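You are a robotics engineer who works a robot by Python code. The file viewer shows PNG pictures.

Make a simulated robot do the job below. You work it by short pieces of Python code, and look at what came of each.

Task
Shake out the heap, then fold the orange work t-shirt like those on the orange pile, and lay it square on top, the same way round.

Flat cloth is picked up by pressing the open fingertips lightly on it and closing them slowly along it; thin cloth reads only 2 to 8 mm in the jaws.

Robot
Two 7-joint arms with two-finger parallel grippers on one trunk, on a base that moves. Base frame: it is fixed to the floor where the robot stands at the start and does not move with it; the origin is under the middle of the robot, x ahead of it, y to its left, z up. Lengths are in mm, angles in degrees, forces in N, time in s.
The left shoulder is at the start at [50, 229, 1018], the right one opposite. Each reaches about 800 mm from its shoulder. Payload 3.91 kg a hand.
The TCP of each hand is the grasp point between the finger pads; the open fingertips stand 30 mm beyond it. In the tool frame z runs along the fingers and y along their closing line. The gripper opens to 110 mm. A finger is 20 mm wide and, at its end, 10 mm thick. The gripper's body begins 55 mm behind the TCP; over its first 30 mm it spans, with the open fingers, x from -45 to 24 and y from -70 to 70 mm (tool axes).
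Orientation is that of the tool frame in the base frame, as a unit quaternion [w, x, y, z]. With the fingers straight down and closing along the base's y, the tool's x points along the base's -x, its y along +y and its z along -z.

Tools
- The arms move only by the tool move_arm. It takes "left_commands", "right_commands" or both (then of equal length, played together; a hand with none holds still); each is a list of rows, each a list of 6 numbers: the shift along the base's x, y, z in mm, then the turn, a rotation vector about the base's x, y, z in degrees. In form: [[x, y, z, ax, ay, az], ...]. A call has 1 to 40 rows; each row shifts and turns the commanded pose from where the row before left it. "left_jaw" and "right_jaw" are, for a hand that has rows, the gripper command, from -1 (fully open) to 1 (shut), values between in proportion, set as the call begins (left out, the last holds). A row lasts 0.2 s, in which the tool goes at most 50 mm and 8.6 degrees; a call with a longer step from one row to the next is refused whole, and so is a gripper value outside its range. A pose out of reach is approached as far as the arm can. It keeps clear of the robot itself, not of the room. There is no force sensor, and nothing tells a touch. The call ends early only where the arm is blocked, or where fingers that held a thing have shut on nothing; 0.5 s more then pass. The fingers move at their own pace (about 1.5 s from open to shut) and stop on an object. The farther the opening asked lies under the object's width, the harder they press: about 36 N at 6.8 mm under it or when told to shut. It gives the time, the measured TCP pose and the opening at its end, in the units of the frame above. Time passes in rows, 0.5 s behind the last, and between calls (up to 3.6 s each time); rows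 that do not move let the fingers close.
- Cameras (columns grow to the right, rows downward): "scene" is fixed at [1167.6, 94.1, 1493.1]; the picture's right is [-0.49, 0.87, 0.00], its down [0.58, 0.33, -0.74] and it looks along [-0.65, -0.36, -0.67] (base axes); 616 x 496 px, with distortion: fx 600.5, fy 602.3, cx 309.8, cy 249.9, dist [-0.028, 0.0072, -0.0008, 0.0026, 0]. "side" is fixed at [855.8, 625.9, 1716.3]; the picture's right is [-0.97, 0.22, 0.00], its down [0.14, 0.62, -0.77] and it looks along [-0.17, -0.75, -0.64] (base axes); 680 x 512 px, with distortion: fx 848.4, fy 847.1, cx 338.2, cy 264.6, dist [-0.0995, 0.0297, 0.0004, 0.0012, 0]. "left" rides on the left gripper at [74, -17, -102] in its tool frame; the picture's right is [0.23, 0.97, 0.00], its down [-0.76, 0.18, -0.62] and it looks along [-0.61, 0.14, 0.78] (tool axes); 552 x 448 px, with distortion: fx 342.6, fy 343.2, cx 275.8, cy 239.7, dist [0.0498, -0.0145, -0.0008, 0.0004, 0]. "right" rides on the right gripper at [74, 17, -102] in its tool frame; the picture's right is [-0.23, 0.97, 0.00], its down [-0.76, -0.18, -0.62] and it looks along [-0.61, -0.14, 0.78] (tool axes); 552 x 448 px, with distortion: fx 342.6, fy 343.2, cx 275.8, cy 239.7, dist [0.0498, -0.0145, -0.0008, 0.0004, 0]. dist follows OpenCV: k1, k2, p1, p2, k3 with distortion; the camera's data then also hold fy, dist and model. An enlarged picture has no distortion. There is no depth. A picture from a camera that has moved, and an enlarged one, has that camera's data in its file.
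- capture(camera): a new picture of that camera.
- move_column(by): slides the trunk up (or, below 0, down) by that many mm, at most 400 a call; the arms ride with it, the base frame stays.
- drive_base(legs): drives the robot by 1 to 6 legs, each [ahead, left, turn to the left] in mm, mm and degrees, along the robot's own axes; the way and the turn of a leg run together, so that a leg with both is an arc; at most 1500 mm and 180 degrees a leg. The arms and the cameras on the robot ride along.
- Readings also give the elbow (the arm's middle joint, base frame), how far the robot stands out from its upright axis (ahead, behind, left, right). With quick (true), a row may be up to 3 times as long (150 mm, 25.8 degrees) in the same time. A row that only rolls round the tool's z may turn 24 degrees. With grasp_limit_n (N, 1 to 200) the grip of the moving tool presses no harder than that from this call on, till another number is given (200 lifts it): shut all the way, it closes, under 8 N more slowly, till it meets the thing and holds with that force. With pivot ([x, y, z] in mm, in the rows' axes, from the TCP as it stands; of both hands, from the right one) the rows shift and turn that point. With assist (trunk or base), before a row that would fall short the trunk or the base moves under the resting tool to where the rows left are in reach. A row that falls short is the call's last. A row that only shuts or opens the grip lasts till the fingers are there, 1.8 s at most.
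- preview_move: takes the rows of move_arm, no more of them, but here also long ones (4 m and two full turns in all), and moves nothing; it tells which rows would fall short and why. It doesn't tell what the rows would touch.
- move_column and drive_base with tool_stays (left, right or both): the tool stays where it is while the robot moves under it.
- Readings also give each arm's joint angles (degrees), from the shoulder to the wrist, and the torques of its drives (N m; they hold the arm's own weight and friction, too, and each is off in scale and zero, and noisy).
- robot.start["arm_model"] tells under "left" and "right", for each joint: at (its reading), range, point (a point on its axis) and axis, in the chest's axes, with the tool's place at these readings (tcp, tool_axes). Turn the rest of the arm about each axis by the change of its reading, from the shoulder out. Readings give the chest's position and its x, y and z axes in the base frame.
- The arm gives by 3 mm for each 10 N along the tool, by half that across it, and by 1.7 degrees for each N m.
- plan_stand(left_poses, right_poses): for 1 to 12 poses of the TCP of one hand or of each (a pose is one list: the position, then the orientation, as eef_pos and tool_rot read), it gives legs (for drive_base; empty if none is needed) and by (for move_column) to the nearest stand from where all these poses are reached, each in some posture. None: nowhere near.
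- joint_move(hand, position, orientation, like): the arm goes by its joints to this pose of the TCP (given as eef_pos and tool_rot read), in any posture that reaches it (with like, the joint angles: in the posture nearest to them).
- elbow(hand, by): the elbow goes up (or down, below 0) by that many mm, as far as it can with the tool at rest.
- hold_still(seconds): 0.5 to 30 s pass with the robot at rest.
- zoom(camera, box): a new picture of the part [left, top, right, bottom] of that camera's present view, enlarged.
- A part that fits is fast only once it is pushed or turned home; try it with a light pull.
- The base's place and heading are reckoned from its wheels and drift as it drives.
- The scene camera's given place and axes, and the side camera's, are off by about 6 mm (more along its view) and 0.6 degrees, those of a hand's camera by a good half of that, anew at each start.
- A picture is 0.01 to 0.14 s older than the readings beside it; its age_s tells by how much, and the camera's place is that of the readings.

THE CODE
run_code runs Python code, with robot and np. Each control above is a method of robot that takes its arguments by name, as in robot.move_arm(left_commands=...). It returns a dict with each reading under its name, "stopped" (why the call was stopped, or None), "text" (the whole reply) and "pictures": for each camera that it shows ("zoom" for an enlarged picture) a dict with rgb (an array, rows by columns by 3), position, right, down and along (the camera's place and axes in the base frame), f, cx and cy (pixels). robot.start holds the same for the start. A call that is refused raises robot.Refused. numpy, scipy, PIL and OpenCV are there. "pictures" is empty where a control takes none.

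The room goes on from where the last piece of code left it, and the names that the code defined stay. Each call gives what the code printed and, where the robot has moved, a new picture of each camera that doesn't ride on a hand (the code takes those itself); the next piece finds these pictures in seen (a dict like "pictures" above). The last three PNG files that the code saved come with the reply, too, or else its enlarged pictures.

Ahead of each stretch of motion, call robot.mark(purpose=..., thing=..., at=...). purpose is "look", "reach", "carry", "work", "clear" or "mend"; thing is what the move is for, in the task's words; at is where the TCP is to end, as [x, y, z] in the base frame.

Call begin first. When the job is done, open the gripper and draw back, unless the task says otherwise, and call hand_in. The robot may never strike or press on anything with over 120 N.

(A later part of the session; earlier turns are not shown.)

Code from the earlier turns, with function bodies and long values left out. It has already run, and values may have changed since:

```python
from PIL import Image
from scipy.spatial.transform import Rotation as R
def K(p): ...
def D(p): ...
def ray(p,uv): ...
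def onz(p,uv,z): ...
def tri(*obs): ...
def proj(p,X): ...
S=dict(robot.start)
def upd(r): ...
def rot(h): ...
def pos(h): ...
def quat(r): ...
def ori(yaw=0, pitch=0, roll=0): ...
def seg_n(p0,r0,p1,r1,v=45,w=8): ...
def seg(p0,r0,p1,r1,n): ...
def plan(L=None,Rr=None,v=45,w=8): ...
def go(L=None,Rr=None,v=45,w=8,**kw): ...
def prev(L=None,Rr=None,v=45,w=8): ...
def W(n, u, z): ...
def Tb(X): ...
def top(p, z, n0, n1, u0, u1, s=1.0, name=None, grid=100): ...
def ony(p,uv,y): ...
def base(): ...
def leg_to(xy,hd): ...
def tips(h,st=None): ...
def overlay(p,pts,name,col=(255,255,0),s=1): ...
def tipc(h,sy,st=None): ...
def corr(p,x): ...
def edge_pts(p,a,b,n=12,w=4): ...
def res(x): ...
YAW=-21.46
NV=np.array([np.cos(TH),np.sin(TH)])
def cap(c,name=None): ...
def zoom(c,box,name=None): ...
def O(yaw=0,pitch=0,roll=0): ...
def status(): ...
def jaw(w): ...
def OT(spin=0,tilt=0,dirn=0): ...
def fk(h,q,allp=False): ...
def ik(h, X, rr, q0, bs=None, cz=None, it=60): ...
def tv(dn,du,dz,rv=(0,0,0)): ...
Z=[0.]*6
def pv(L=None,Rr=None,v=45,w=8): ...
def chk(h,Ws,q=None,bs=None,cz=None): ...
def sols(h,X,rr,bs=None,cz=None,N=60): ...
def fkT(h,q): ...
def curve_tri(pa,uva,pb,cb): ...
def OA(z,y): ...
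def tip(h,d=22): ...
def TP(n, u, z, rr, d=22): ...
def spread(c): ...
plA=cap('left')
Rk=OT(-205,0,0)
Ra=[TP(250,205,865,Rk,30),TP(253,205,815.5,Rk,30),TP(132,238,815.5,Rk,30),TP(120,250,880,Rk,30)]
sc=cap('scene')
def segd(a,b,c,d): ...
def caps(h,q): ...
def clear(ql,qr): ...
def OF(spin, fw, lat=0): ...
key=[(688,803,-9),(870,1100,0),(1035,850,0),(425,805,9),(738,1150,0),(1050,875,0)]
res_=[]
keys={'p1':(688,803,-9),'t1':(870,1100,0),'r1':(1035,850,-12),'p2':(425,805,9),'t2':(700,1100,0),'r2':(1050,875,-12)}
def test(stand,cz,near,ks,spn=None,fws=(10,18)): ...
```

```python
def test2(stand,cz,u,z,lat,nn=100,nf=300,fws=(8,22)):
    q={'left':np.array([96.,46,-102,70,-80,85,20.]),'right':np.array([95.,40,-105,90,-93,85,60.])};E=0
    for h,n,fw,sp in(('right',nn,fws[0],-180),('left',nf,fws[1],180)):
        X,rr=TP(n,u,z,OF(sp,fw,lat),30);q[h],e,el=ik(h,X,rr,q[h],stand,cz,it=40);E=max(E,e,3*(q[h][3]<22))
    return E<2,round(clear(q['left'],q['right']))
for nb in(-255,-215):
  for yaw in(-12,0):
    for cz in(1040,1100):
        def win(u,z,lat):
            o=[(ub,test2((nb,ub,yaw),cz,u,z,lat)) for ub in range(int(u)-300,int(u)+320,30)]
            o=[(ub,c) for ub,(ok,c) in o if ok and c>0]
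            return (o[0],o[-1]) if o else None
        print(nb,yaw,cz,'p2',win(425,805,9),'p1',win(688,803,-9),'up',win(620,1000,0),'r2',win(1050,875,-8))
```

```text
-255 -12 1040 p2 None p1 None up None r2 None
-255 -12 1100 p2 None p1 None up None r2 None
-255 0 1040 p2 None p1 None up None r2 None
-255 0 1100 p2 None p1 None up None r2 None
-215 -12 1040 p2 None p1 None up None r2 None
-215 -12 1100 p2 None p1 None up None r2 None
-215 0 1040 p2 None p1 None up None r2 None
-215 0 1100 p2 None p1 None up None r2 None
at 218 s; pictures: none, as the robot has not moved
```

```python
for nb in(-255,-215):
  for yaw in(-12,0):
    for cz in(1040,1100):
        def win(u,z,lat):
            o=[(ub,test2((nb,ub,yaw),cz,u,z,lat,100,305,(16,16))) for ub in range(int(u)-300,int(u)+320,30)]
            o=[(ub,c) for ub,(ok,c) in o if ok and c>0]
            return (o[0],o[-1]) if o else None
        print(nb,yaw,cz,'p2',win(425,805,9),'p1',win(688,803,-9),'up',win(620,1000,0),'r2',win(1050,875,-8))
```

```text
-255 -12 1040 p2 ((275, 37), (605, 37)) p1 ((598, 37), (928, 37)) up ((500, 26), (800, 29)) r2 ((960, 37), (1290, 37))
-255 -12 1100 p2 ((275, 37), (605, 37)) p1 ((598, 37), (928, 37)) up ((500, 32), (830, 32)) r2 ((960, 37), (1290, 37))
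-255 0 1040 p2 ((215, 31), (515, 35)) p1 ((538, 36), (868, 37)) up ((440, 12), (740, 19)) r2 ((900, 31), (1200, 37))
-255 0 1100 p2 ((215, 35), (515, 37)) p1 ((538, 37), (838, 37)) up ((440, 19), (740, 29)) r2 ((900, 35), (1200, 37))
-215 -12 1040 p2 ((275, 37), (635, 37)) p1 ((598, 37), (958, 37)) up ((500, 33), (830, 35)) r2 ((960, 37), (1320, 37))
-215 -12 1100 p2 ((275, 37), (635, 37)) p1 ((598, 37), (958, 37)) up ((500, 37), (860, 36)) r2 ((960, 37), (1320, 37))
-215 0 1040 p2 ((215, 35), (485, 37)) p1 ((538, 37), (808, 37)) up ((440, 19), (770, 29)) r2 ((900, 36), (1170, 37))
-215 0 1100 p2 ((215, 37), (515, 37)) p1 ((538, 37), (838, 37)) up ((440, 26), (770, 36)) r2 ((900, 37), (1170, 37))
at 218 s; pictures: none, as the robot has not moved
```

```python
def back(P_,st): # pose to hold now so that it rides to P_ at stand st
    b=base();nw=W(st[0],st[1],0);dR=R.from_euler('z',b[2]-(YAW+st[2]),degrees=True)
    X=dR.apply(P_[0]-nw)+np.array([b[0],b[1],0]);return (X,dR*P_[1])
ST=(-248,925,-15)
Lq=TP(300,690,900,OF(180,18,-9),30);Rq=TP(85,700,900,OF(-180,16,-9),30)
Rq0=back(Rq,ST);print(Tb(Rq0[0]))
ql=chk('left',[Lq]);qr=chk('right',[Rq0])
for s in np.linspace(0,1,5):
    st=np.array([-264.9,345.9,-0.5])*(1-s)+np.array(ST)*s
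    ql,e,el=ik('left',*Lq,ql,tuple(st));print(ql.round(),round(e),el.round(),round(clear(ql,qr)))
leg=leg_to(W(ST[0],ST[1],0),YAW+ST[2]);print(leg)
b=base();P_=b[:2].copy();th=b[2]
for i in range(10):
    a=np.radians(th+leg[2]/20);P_+=np.array([[np.cos(a),-np.sin(a)],[np.sin(a),np.cos(a)]])@np.array(leg[:2])/10;th+=leg[2]/10
    print(Tb([*P_,0])[:2].round(),end='')
```

```text
[104.60162988 213.4461967  928.48280908]
left [291. 694. 928.] [  99.   61. -102.   87.  -85.   66.   27.] err 0.2 elb [ -46.  836. 1124.]
right [105. 213. 928.] [  90.   40.  -88.  132. -107.   96.   74.] err 0.0 elb [  30.  -72. 1101.]
[  99.   61. -102.   87.  -85.   66.   27.] 0 [ -46.  836. 1124.] 320
[ 101.   53. -103.   99.  -93.   66.   53.] 0 [  22.  936. 1134.] 286
[ 101.   37. -103.   98.  -97.   68.   73.] 0 [ 100.  990. 1144.] 176
[  99.   17. -102.   85.  -97.   70.   83.] 0 [ 149. 1009. 1146.] 81
[  97.   -5. -100.   57.  -95.   72.   81.] 0 [ 142. 1009. 1132.] 40
[-61.716755215748, 577.6355646410005, -14.46]
[-270.  404.][-273.  462.][-275.  520.][-276.  578.][-275.  636.][-272.  694.][-268.  752.][-263.  810.][-256.  868.][-248.  925.]
at 218 s; pictures: none, as the robot has not moved
```

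```python
Rq=TP(70,720,905,OF(-180,18,-9),30);Rq0=back(Rq,ST)
robot.mark(purpose='reach',thing='hem corners of the folded t-shirt',at=W(305,690,830).tolist())
go([Lq],[Rq0],v=30,left_jaw=jaw(54),right_jaw=jaw(54));status()
upd(robot.drive_base(legs=[leg],tool_stays='left'));status()
pl=cap('left','a');pr=cap('right','b')
```

```text
left nuz [291.7, 695.3, 928.7] z [0.31, -0.15, -0.94] y [0.0, -0.99, 0.15] grip 54.5 q [98.7, 60.8, -101.1, 86.8, -85.9, 66.7, 27.6] elb [-46.0, 836.0, 1122.0]
right nuz [83.8, 229.1, 932.6] z [0.33, -0.07, -0.94] y [0.25, -0.96, 0.16] grip 54.5 q [90.2, 37.7, -87.7, 135.3, -107.3, 98.0, 79.6] elb [38.0, -57.0, 1102.0]
base nu [-264.9  345.9] yaw -0.5 chest z 1100.7 t 221.3 out [620.0, 300.0, 550.0, 460.0]
left nuz [291.7, 691.0, 928.9] z [0.31, -0.15, -0.94] y [-0.01, -0.99, 0.16] grip 54.5 q [96.6, -5.4, -100.3, 56.4, -94.5, 72.0, 80.4] elb [142.0, 1005.0, 1131.0]
right nuz [60.0, 720.6, 932.9] z [0.31, -0.15, -0.94] y [-0.01, -0.99, 0.16] grip 54.5 q [90.9, 37.7, -88.2, 135.2, -106.9, 97.6, 79.8] elb [-59.0, 456.0, 1104.0]
base nu [-253.9  927.6] yaw -15.1 chest z 1099.9 t 233.0 out [630.0, 300.0, 300.0, 460.0]
at 233 s; pictures: scene, side, a.png, b.png
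```

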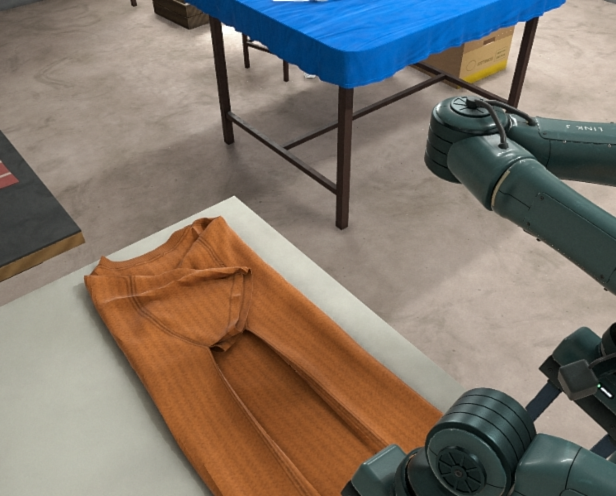

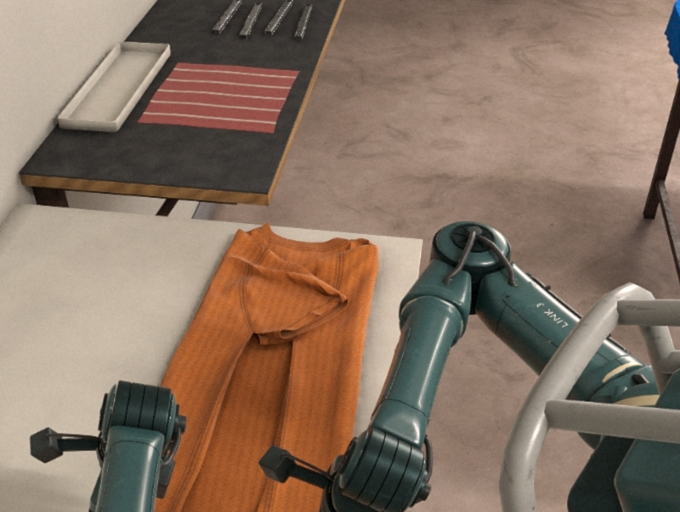

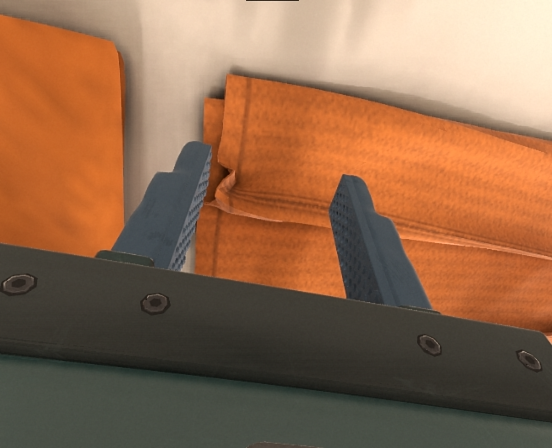

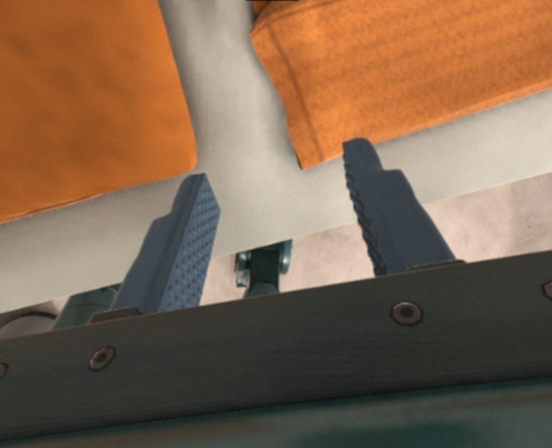

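```python
import inspect
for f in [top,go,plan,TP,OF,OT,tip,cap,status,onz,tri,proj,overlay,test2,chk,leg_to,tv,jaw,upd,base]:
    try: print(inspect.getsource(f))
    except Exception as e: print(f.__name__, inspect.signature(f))
status()
pl=cap('left','l.png'); pr=cap('right','r.png')
```

```text
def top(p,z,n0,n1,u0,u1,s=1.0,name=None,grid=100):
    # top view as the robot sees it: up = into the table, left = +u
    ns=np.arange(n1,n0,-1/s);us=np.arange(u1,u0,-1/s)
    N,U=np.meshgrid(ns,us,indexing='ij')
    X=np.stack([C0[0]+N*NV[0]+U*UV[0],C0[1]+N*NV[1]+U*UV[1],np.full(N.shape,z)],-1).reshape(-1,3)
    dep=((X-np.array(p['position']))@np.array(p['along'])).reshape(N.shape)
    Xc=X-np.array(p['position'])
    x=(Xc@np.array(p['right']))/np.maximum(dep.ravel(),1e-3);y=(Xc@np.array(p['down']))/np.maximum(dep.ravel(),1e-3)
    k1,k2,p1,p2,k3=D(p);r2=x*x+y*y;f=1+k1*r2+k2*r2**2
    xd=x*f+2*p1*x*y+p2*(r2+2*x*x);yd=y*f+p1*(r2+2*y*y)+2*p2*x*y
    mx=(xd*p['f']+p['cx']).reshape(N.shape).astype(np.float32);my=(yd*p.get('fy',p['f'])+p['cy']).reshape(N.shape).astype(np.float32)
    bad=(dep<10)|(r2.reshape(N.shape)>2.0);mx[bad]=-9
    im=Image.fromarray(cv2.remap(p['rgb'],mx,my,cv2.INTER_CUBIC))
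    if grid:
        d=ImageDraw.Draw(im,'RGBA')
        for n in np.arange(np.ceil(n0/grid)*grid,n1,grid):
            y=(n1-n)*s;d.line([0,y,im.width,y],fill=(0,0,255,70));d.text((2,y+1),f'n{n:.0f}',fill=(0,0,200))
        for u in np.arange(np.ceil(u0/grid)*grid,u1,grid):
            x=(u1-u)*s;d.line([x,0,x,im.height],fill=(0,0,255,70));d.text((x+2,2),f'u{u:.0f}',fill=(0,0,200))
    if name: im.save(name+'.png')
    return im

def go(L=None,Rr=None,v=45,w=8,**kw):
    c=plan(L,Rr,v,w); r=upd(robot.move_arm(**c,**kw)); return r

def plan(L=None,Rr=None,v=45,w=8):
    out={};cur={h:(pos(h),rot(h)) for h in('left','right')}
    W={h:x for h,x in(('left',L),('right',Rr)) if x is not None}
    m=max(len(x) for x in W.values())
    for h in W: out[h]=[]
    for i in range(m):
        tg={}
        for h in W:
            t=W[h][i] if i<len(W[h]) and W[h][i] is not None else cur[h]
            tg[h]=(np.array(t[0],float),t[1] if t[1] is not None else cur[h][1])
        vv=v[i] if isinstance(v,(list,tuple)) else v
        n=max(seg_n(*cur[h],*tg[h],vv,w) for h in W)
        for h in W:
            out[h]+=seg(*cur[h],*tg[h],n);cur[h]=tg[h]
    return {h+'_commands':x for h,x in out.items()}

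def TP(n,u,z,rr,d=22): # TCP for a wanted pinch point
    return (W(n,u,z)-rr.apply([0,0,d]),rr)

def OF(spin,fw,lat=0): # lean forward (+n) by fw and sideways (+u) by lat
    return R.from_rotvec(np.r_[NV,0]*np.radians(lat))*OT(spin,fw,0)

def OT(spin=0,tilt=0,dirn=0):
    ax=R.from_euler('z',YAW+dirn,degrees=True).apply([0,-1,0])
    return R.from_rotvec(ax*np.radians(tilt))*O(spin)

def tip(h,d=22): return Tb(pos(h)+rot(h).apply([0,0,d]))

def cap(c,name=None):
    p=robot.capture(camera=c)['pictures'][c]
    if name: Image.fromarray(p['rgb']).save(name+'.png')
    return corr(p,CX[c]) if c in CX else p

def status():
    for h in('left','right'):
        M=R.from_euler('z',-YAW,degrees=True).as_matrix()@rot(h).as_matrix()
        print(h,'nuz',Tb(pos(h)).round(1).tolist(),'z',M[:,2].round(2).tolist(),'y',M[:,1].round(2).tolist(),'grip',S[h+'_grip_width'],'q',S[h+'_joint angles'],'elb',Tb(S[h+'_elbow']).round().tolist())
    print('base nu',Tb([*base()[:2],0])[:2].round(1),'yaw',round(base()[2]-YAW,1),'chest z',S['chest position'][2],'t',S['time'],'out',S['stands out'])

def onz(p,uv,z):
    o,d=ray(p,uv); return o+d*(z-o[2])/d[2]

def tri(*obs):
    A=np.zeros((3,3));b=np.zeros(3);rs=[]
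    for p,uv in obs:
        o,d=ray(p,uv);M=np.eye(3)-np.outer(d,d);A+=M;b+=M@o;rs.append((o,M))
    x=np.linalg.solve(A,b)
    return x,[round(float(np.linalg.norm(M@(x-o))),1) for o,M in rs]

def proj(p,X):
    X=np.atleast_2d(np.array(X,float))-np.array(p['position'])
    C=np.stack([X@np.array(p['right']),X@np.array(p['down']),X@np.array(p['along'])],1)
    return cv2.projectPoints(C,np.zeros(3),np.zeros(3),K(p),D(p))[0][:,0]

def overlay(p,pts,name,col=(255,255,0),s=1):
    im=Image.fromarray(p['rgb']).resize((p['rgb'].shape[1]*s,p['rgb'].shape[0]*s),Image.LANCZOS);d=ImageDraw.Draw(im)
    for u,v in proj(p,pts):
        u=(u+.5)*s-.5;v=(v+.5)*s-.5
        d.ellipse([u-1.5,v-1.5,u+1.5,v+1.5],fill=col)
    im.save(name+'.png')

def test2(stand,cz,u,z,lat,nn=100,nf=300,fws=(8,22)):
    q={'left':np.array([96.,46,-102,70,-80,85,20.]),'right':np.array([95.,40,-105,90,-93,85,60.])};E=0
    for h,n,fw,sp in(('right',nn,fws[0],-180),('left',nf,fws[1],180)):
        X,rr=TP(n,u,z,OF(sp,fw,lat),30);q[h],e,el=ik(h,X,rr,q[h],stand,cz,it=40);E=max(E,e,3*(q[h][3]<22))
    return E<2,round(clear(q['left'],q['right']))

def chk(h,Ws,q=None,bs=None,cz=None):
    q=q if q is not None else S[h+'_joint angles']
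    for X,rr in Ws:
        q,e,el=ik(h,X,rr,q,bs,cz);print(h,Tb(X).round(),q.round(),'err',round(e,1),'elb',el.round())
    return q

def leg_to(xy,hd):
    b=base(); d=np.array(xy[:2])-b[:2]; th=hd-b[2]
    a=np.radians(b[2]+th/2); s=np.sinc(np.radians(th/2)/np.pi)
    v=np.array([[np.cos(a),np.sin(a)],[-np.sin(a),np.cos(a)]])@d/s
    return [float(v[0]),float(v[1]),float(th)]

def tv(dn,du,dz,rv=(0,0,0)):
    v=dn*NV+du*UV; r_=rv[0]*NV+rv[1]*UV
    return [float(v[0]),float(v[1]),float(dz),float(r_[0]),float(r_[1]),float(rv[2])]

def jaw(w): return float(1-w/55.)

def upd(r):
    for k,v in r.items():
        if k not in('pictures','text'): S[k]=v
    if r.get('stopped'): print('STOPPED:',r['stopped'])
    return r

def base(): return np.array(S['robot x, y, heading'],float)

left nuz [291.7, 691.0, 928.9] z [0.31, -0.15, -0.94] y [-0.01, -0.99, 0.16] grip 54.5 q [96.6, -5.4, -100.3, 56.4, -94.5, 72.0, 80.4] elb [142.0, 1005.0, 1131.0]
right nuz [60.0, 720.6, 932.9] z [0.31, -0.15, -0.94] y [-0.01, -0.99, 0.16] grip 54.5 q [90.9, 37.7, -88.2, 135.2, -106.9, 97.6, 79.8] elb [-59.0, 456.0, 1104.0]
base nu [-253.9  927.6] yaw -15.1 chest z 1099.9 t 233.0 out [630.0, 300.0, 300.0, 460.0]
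at 233 s; pictures: l.png.png, r.png.png
```

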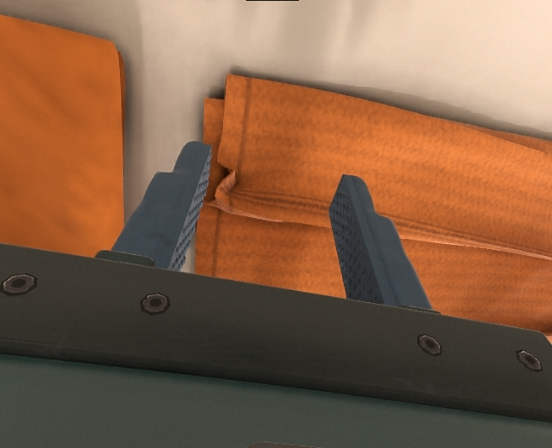

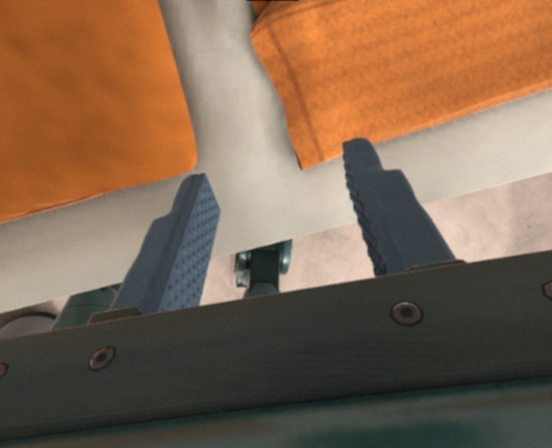

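```python
a=top(pl,803,150,420,540,860,3,'tl',grid=50)
b=top(pr,803,-40,200,560,880,3,'tr',grid=50)
c=top(pl,833,150,420,540,860,2,None,grid=50); d=top(pr,833,-40,200,560,880,2,None,grid=50)
im=Image.new('RGB',(c.width+d.width,c.height));im.paste(c,(0,0));im.paste(d,(c.width,0));im.save('tp.png')
for nm,p,uv,z in [('far hem corner',pl,(229,74),803),('lower',pl,(206,98),799),('pile far',pl,(116,43),830),('near hem',pr,(301,169),800),('pile near',pr,(196,167),830),('edge',pr,(100,284),797),('edge',pr,(500,186),797)]:
    print(nm,Tb(onz(p,uv,z)).round(1))
```

```text
far hem corner [346.6 703.7 803. ]
lower [329.9 715.5 799. ]
pile far [345.3 763.5 830. ]
near hem [ 56.1 689.5 800. ]
pile near [ 78.  758.1 830. ]
edge [  5.6 861.9 797. ]
edge [  4.5 538.8 797. ]
at 233 s; pictures: tl.png, tr.png, tp.png
```

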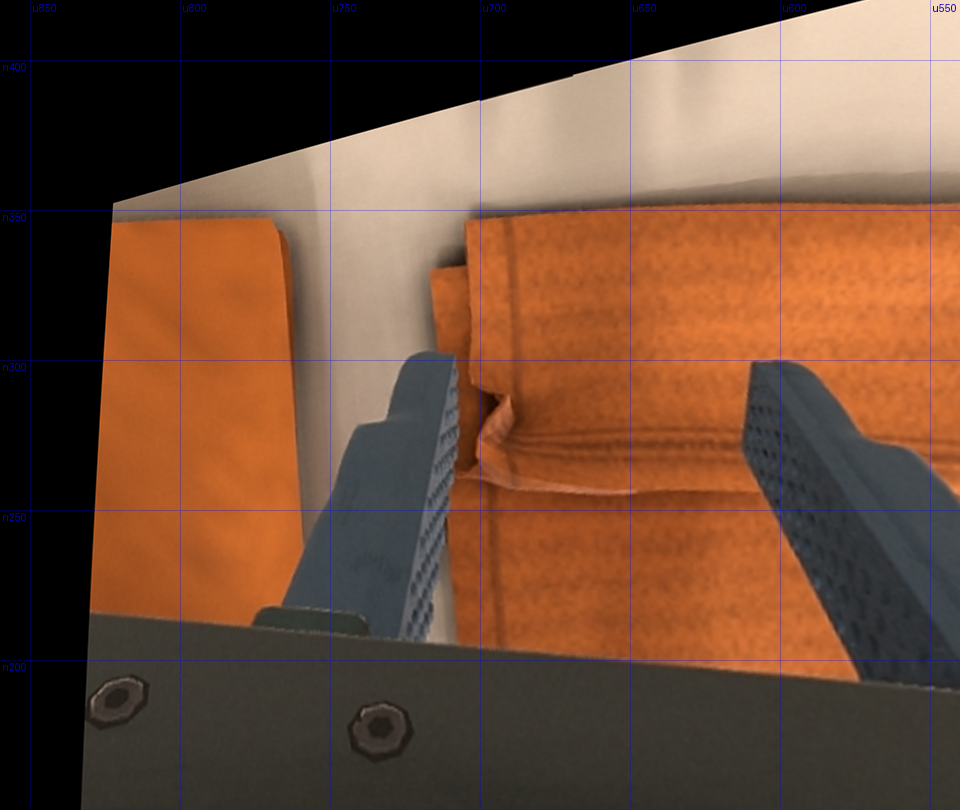

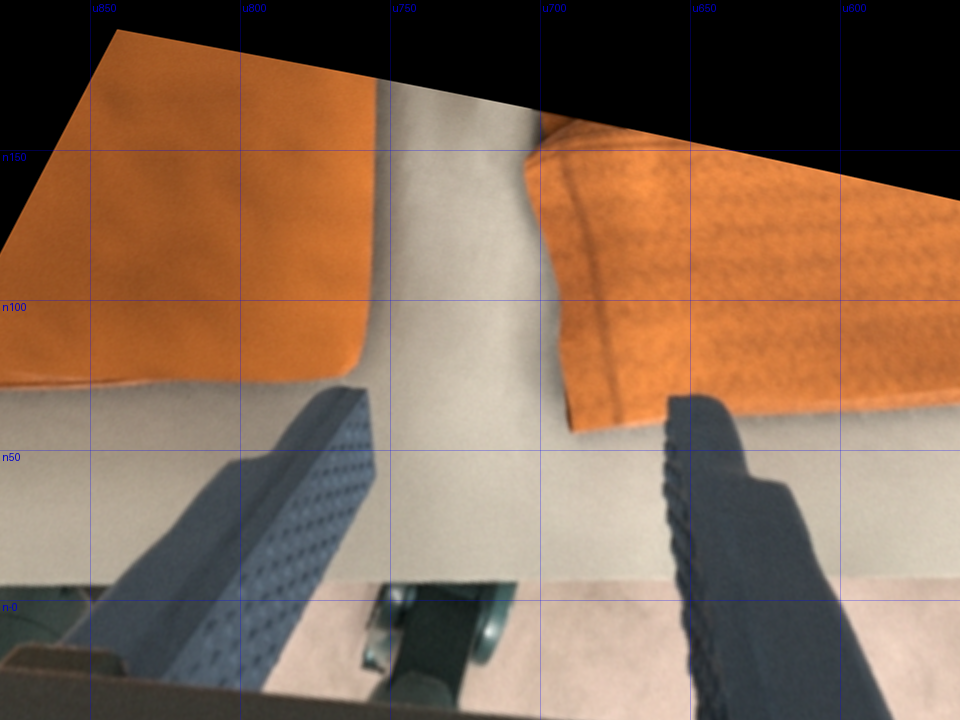

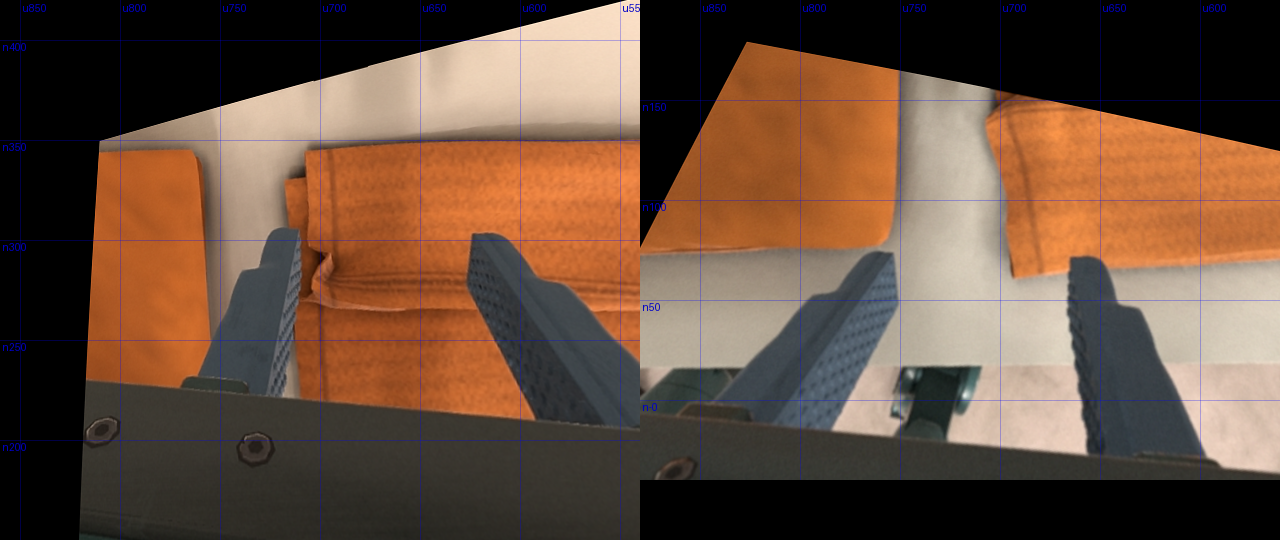

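```python
ps=cap('scene','sc'); pd=cap('side','sd')
top(pd,803,-50,450,-100,760,1.5,'td',grid=100)
```

```text
at 233 s; pictures: sc.png, sd.png, td.png
```

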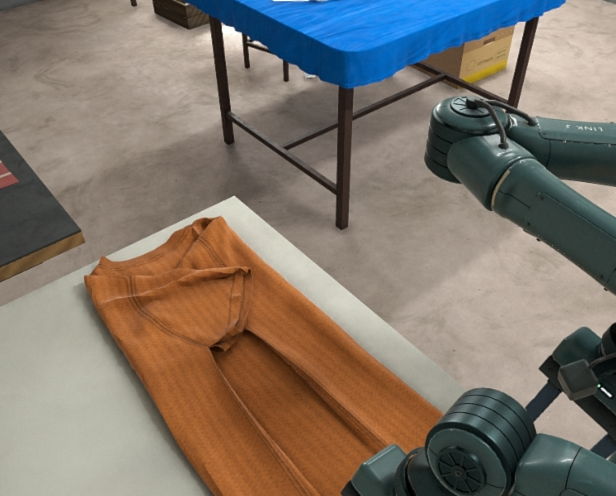

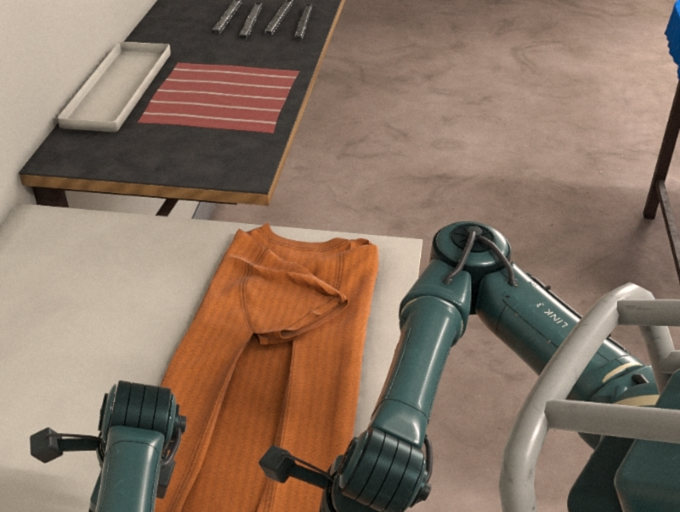

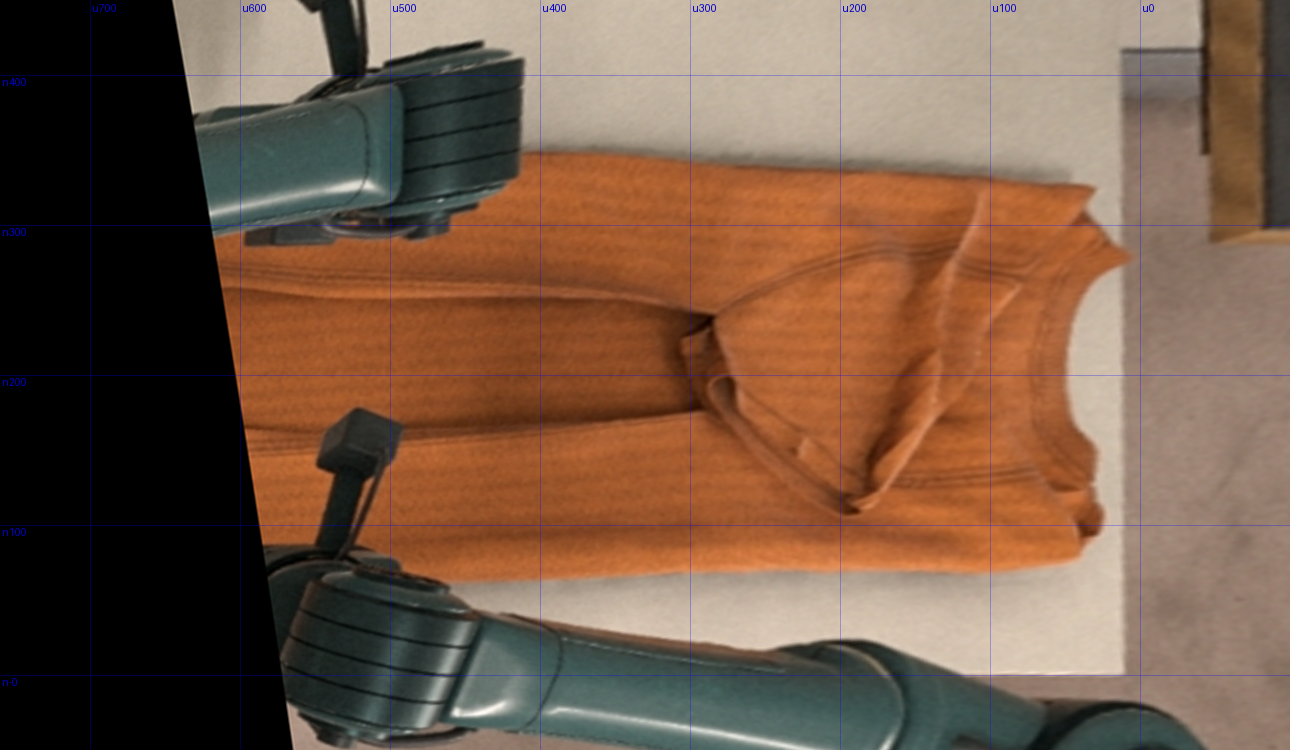

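```python
for cz in (1100,1200):
  for z in (805,850,1000,1130):
    for lat in (-9,9,25):
        o=[]
        for rel in range(-260,241,40):
            ok,c=test2((-252,0,-15),cz,rel,z,lat,92,312,(16,16))
            o.append(f'{c:4d}' if ok else '   .')
        print(cz,z,f'{lat:3d}',''.join(o))
print('             ',''.join(f'{r:4d}' for r in range(-260,241,40)))
```

```text
1100 805  -9   51  51  51  52  51  51  51  52  51   .   .   .   .
1100 805   9    .   .  51  51  51  51  51  51  51  51  52   .   .
1100 805  25    .   .   .  41  49  51  51  51  51  51  51  51   .
1100 850  -9   51  51  52  52  51  52  51  52  51   .   .   .   .
1100 850   9    .   .  51  51  51  51  51  51  51  51  52   .   .
1100 850  25    .   .   .  41  49  51  51  51  51  51  51  49   .
1100 1000  -9   47  51  52  51  51  51  51  51  50   .   .   .   .
1100 1000   9    .   .  40  47  49  50  50  49  48  44  39   .   .
1100 1000  25    .   .   .  28  37  42  44  44  43  42  38  34   .
1100 1130  -9    .   .  41  45  47  47  45  43  39   .   .   .   .
1100 1130   9    .   .   .  25  32  35  36  35  34  30  26   .   .
1100 1130  25    .   .   .   .  10  23  27  28  28  27  24  19   .
1200 805  -9    .  51  51  51  51  52  51  51  51   .   .   .   .
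1200 805   9    .   .   .  51  51  51  51  51  51  51  51   .   .
1200 805  25    .   .   .   .  49  51  51  51  51  51  51  52   .
1200 850  -9   51  51  51  52  51  52  51  51  51   .   .   .   .
1200 850   9    .   .  51  51  51  51  51  51  51  51  51   .   .
1200 850  25    .   .   .   .  50  51  51  51  51  51  51  52   .
1200 1000  -9   51  51  52  51  51  52  51  52  51   .   .   .   .
1200 1000   9    .   .  49  52  51  51  51  51  51  51  49   .   .
1200 1000  25    .   .   .  39  46  49  50  51  51  50  48  45   .
1200 1130  -9   41  50  52  51  51  51  51  51  48   .   .   .   .
1200 1130   9    .   .  35  43  47  48  48  47  45  41  37   .   .
1200 1130  25    .   .   .  23  33  38  40  41  40  38  35  31   .
              -260-220-180-140-100 -60 -20  20  60 100 140 180 220
at 233 s; pictures: none, as the robot has not moved
```

```python
FW=13
def P2(un,uf,z,lat,nn=92,nf=312,fw=None,d=30):
    fw=FW if fw is None else fw
    return TP(nf,uf,z,OF(180,fw,lat),d),TP(nn,un,z,OF(-180,fw,lat),d)
def both(ps_): return [p[0] for p in ps_],[p[1] for p in ps_]
L,Rr=both([P2(689,699,828,-9),P2(689,699,800,-9),P2(720,730,900,-5),P2(815,825,1085,9)])
print(robot.preview_move(**plan(L,Rr))['text'][:600])
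print(spread(plan(L,Rr)))
```

```text
every row is in reach
[226, 220, 220, 220, 220, 220, 220, 220, 220, 220, 220]
at 233 s; pictures: scene, side
```

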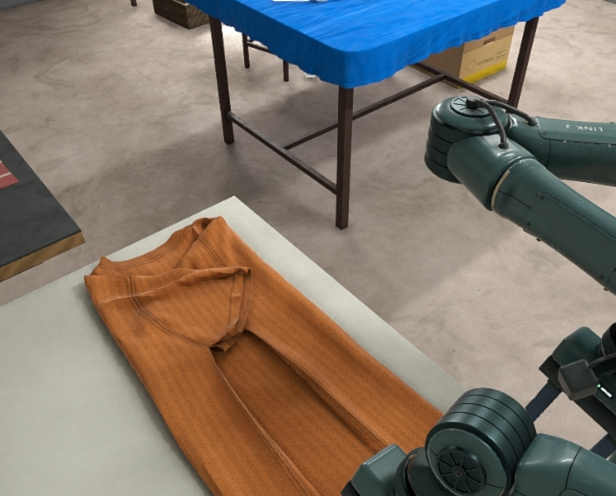

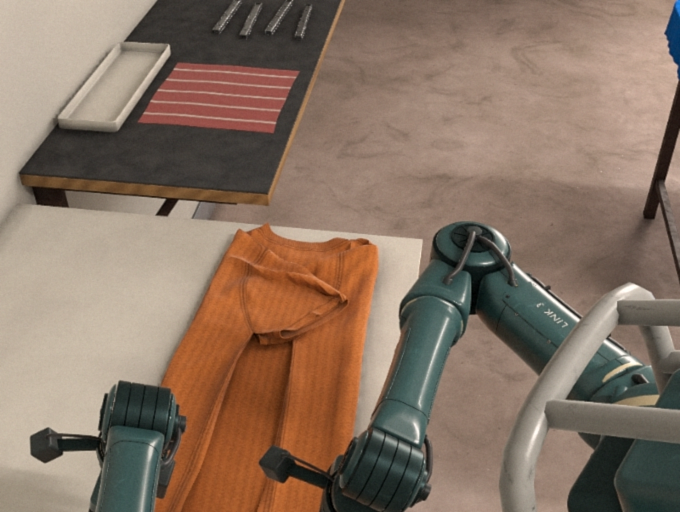

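```python
a,b=P2(689,698,801,-9)
robot.mark(purpose='reach',thing='hem corners of the orange t-shirt',at=a[0].round().tolist())
L,Rr=both([P2(689,698,826,-9)])
go(L,Rr,v=35)
status()
pl=cap('left','l'); pr=cap('right','r')
for h,p in(('left',pl),('right',pr)):
    print(h,tip(h,30).round(1))
a=top(pl,805,230,400,610,800,3,None,grid=25); b=top(pr,805,10,180,610,800,3,None,grid=25)
im=Image.new('RGB',(a.width*2,a.height));im.paste(a,(0,0));im.paste(b,(a.width,0));im.save('tp.png')
```

```text
left nuz [305.9, 701.9, 855.8] z [0.22, -0.15, -0.96] y [0.0, -0.99, 0.16] grip 54.5 q [88.2, -6.2, -101.3, 48.4, -93.6, 67.9, 73.4] elb [142.0, 1002.0, 1086.0]
right nuz [85.4, 693.2, 854.9] z [0.23, -0.16, -0.96] y [0.0, -0.99, 0.16] grip 54.5 q [82.3, 40.5, -94.9, 126.4, -116.0, 90.0, 70.7] elb [-72.0, 447.0, 1065.0]
base nu [-253.9  927.6] yaw -15.1 chest z 1099.9 t 234.7 out [650.0, 300.0, 300.0, 480.0]
left [312.6 697.3 826.9]
right [ 92.2 688.5 826.1]
at 235 s; pictures: scene, side, l.png, r.png, tp.png
```

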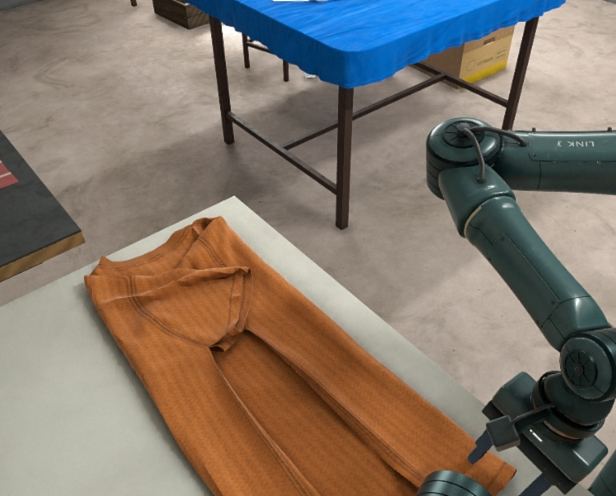

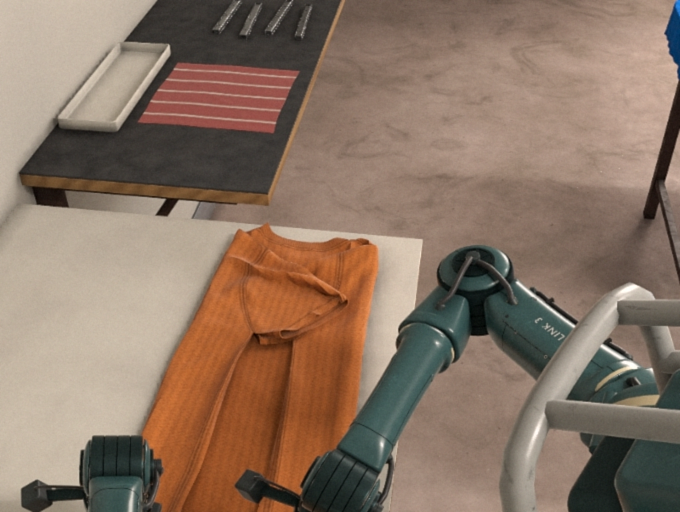

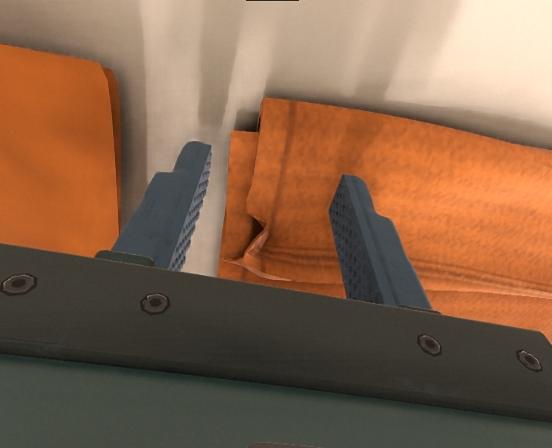

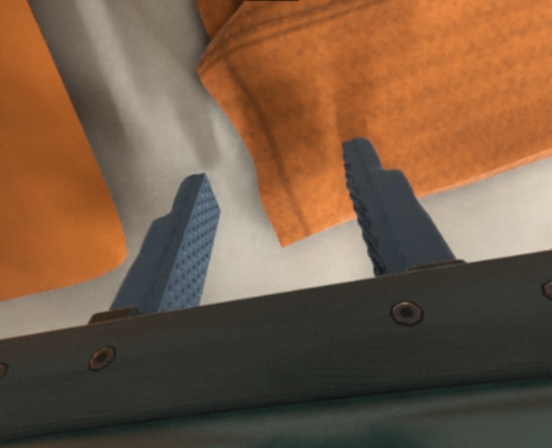

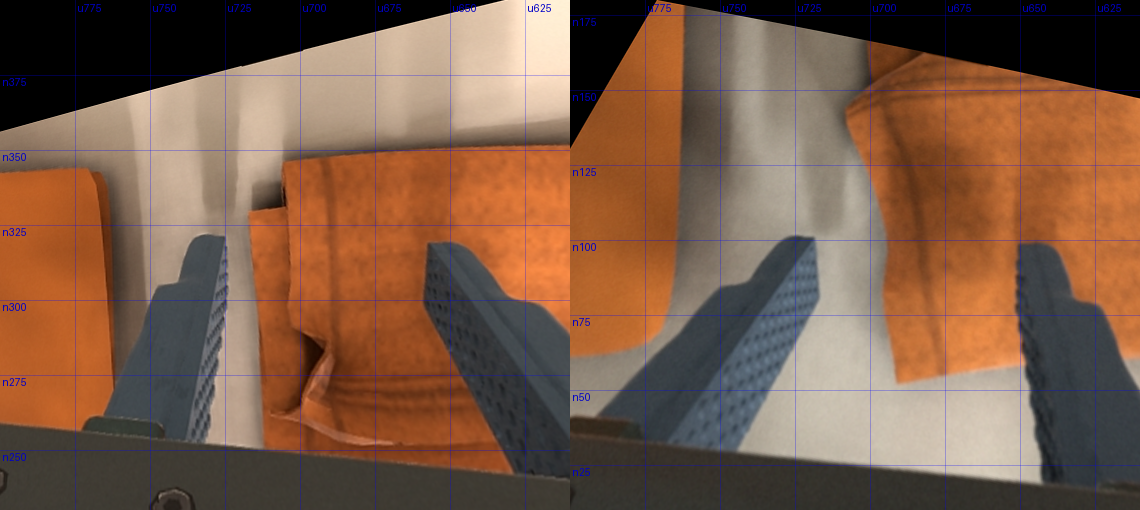

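```python
z1=zoom('scene',[420,400,540,496],'z1')
z2=zoom('right',[160,0,420,270],'z2')
z3=zoom('left',[170,70,400,300],'z3')
```

```text
at 235 s; pictures: z1.png, z2.png, z3.png
```

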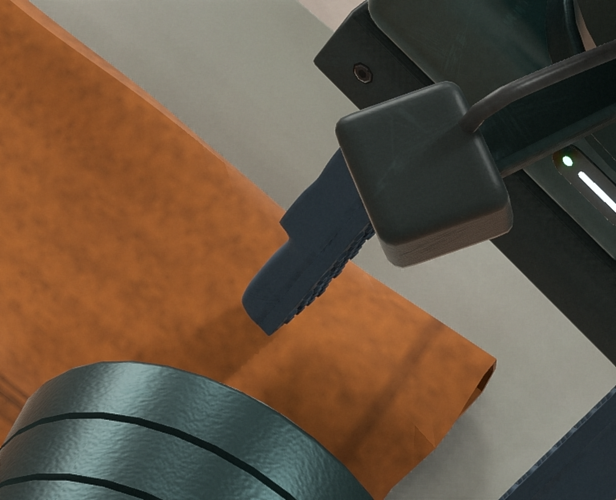

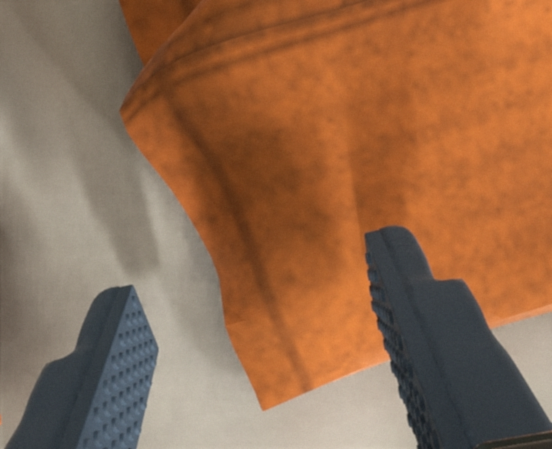

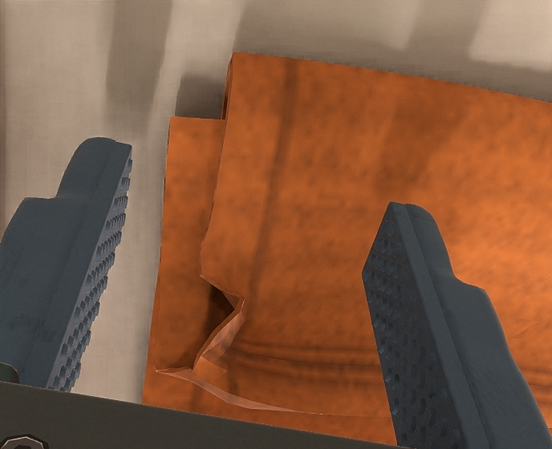

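```python
L,Rr=both([P2(684,697,812,-9,nn=90),P2(684,697,801,-9,nn=90)])
go(L,Rr,v=[15,6])
print([tip(h,30).round(1) for h in('left','right')])
r=upd(robot.move_arm(left_commands=[tv(0,0,-0.25)]*8,right_commands=[tv(0,0,-0.25)]*8,left_jaw=1,right_jaw=1,grasp_limit_n=7))
print([tip(h,30).round(1) for h in('left','right')],S['left_grip_width'],S['right_grip_width'])
pl=cap('left','l'); pr=cap('right','r')
```

```text
[array([312.1, 696.7, 808.5]), array([ 90. , 684.6, 805.8])]
[array([312.2, 703.2, 806.6]), array([ 89.9, 684.6, 803.3])] 40.3 12.0
at 244 s; pictures: scene, side, l.png, r.png
```

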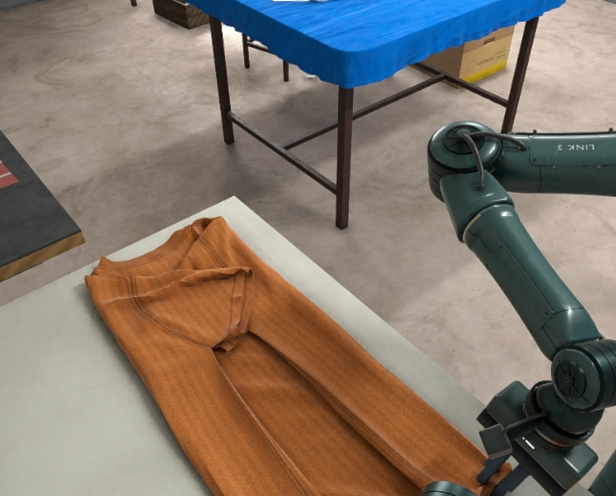

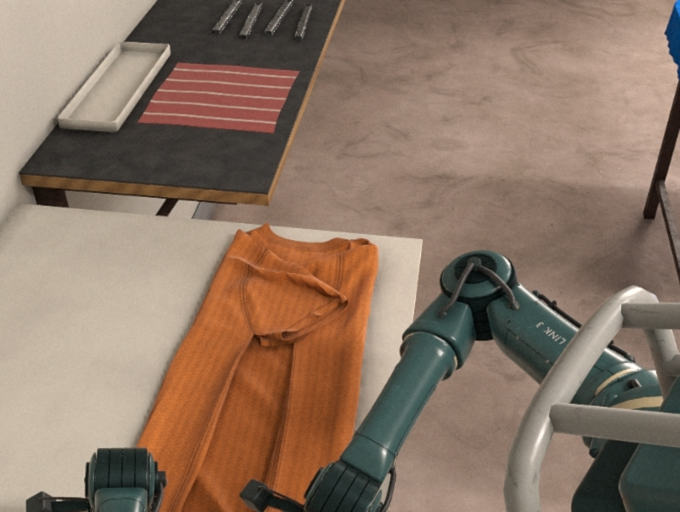

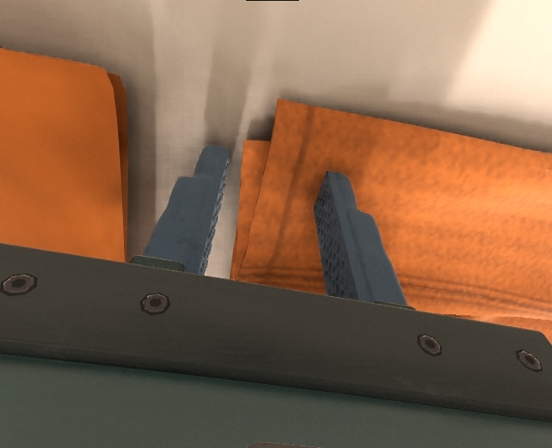

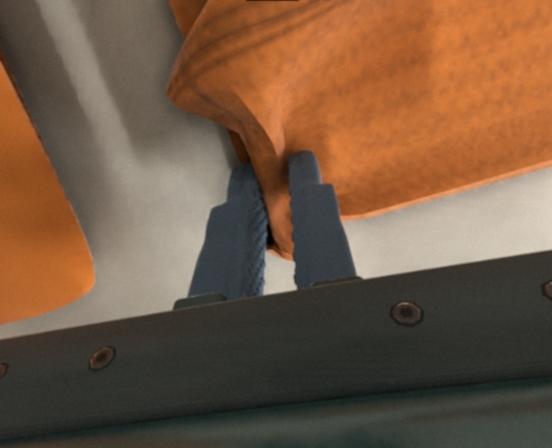

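```python
r=upd(robot.move_arm(left_commands=[tv(0,0,1.5),tv(0,0,1.5),Z,Z,tv(0,0,-0.5),tv(0,0,-0.5),tv(0,0,-0.5),tv(0,0,-0.5)],right_commands=[Z]*8,left_jaw=1,right_jaw=1,grasp_limit_n=18))
print([tip(h,30).round(1) for h in('left','right')],S['left_grip_width'],S['right_grip_width'])
pl=cap('left','l'); pr=cap('right','r')
```

```text
[array([311.7, 695.6, 806. ]), array([ 90.5, 683.7, 804.3])] 5.9 5.1
at 248 s; pictures: scene, side, l.png, r.png
```

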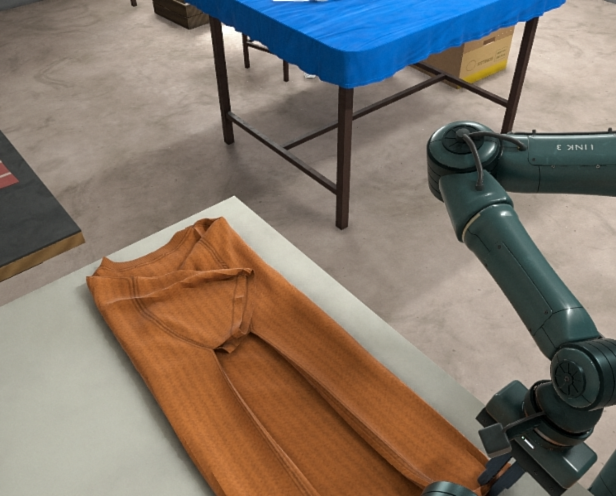

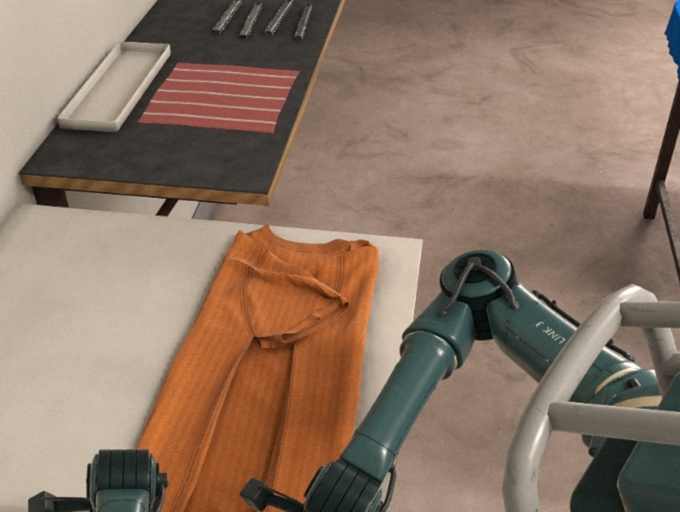

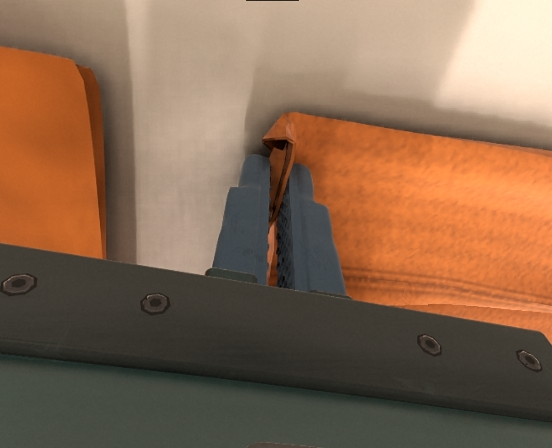

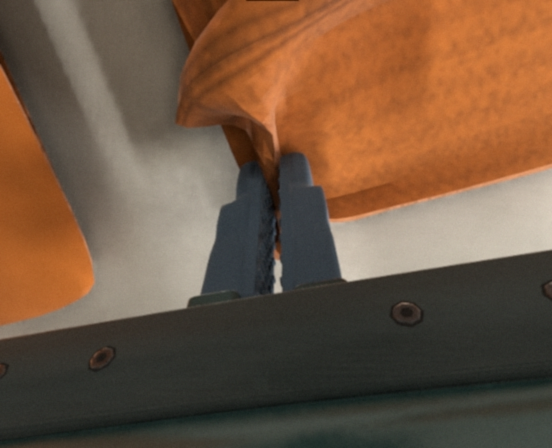

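```python
a,b=P2(812,824,1082,9,nn=94,nf=316)
robot.mark(purpose='work',thing='orange t-shirt: fold the hem up to the shoulders',at=a[0].round().tolist())
L,Rr=both([P2(688,700,835,-8,nn=91,nf=313),P2(712,724,905,-4,nn=92,nf=314)])
go(L,Rr,v=[15,28],grasp_limit_n=200,left_jaw=1,right_jaw=1)
print([tip(h,30).round(1) for h in('left','right')],S['left_grip_width'],S['right_grip_width'])
pl=cap('left','l'); pr=cap('right','r')
z1=zoom('scene',[380,330,616,496],'z1')
```

```text
[array([314.3, 725.7, 898.9]), array([ 91.2, 712.4, 900.8])] 5.7 4.2
at 250 s; pictures: scene, side, l.png, r.png, z1.png
```

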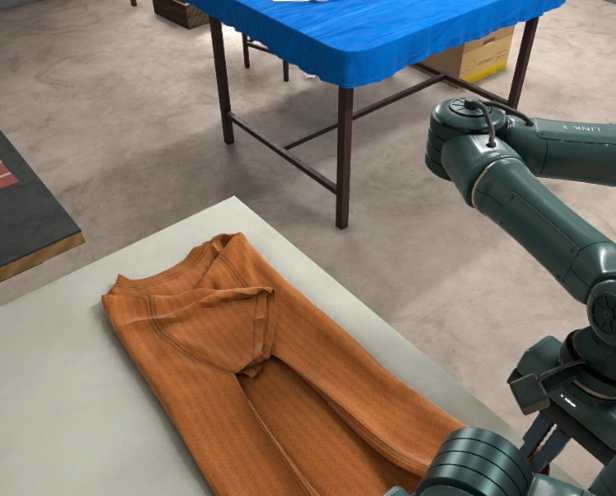

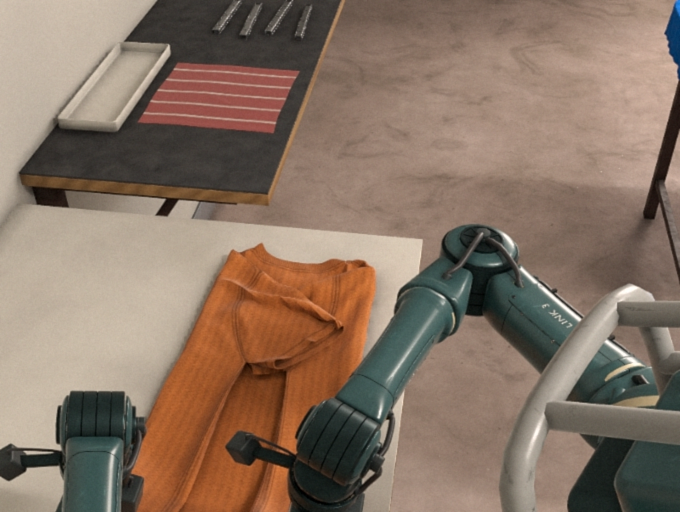

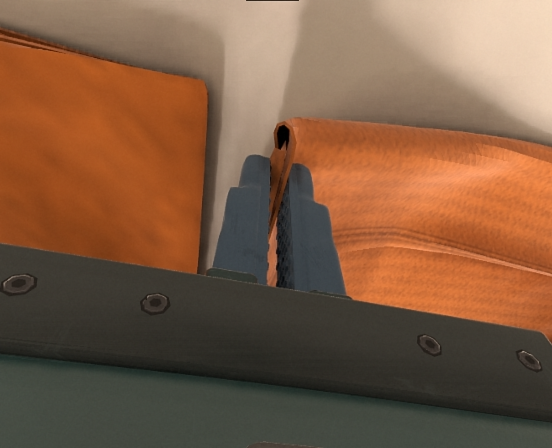

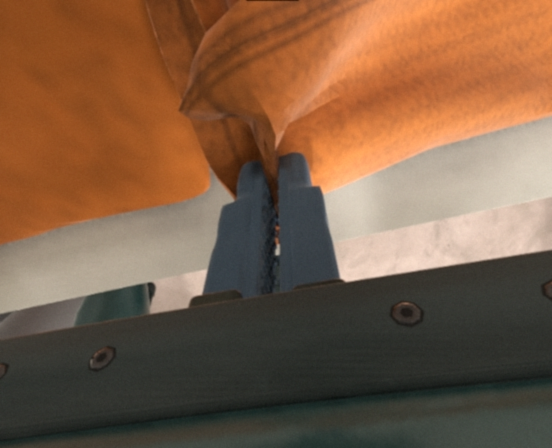

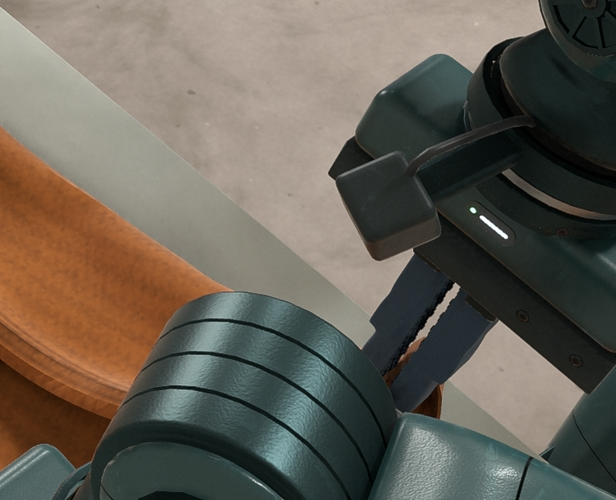

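```python
z2=zoom('right',[130,0,400,280],'z2')
z3=zoom('left',[200,90,400,300],'z3')
z1=zoom('scene',[500,420,600,496],'z1')
```

```text
at 250 s; pictures: z2.png, z3.png, z1.png
```

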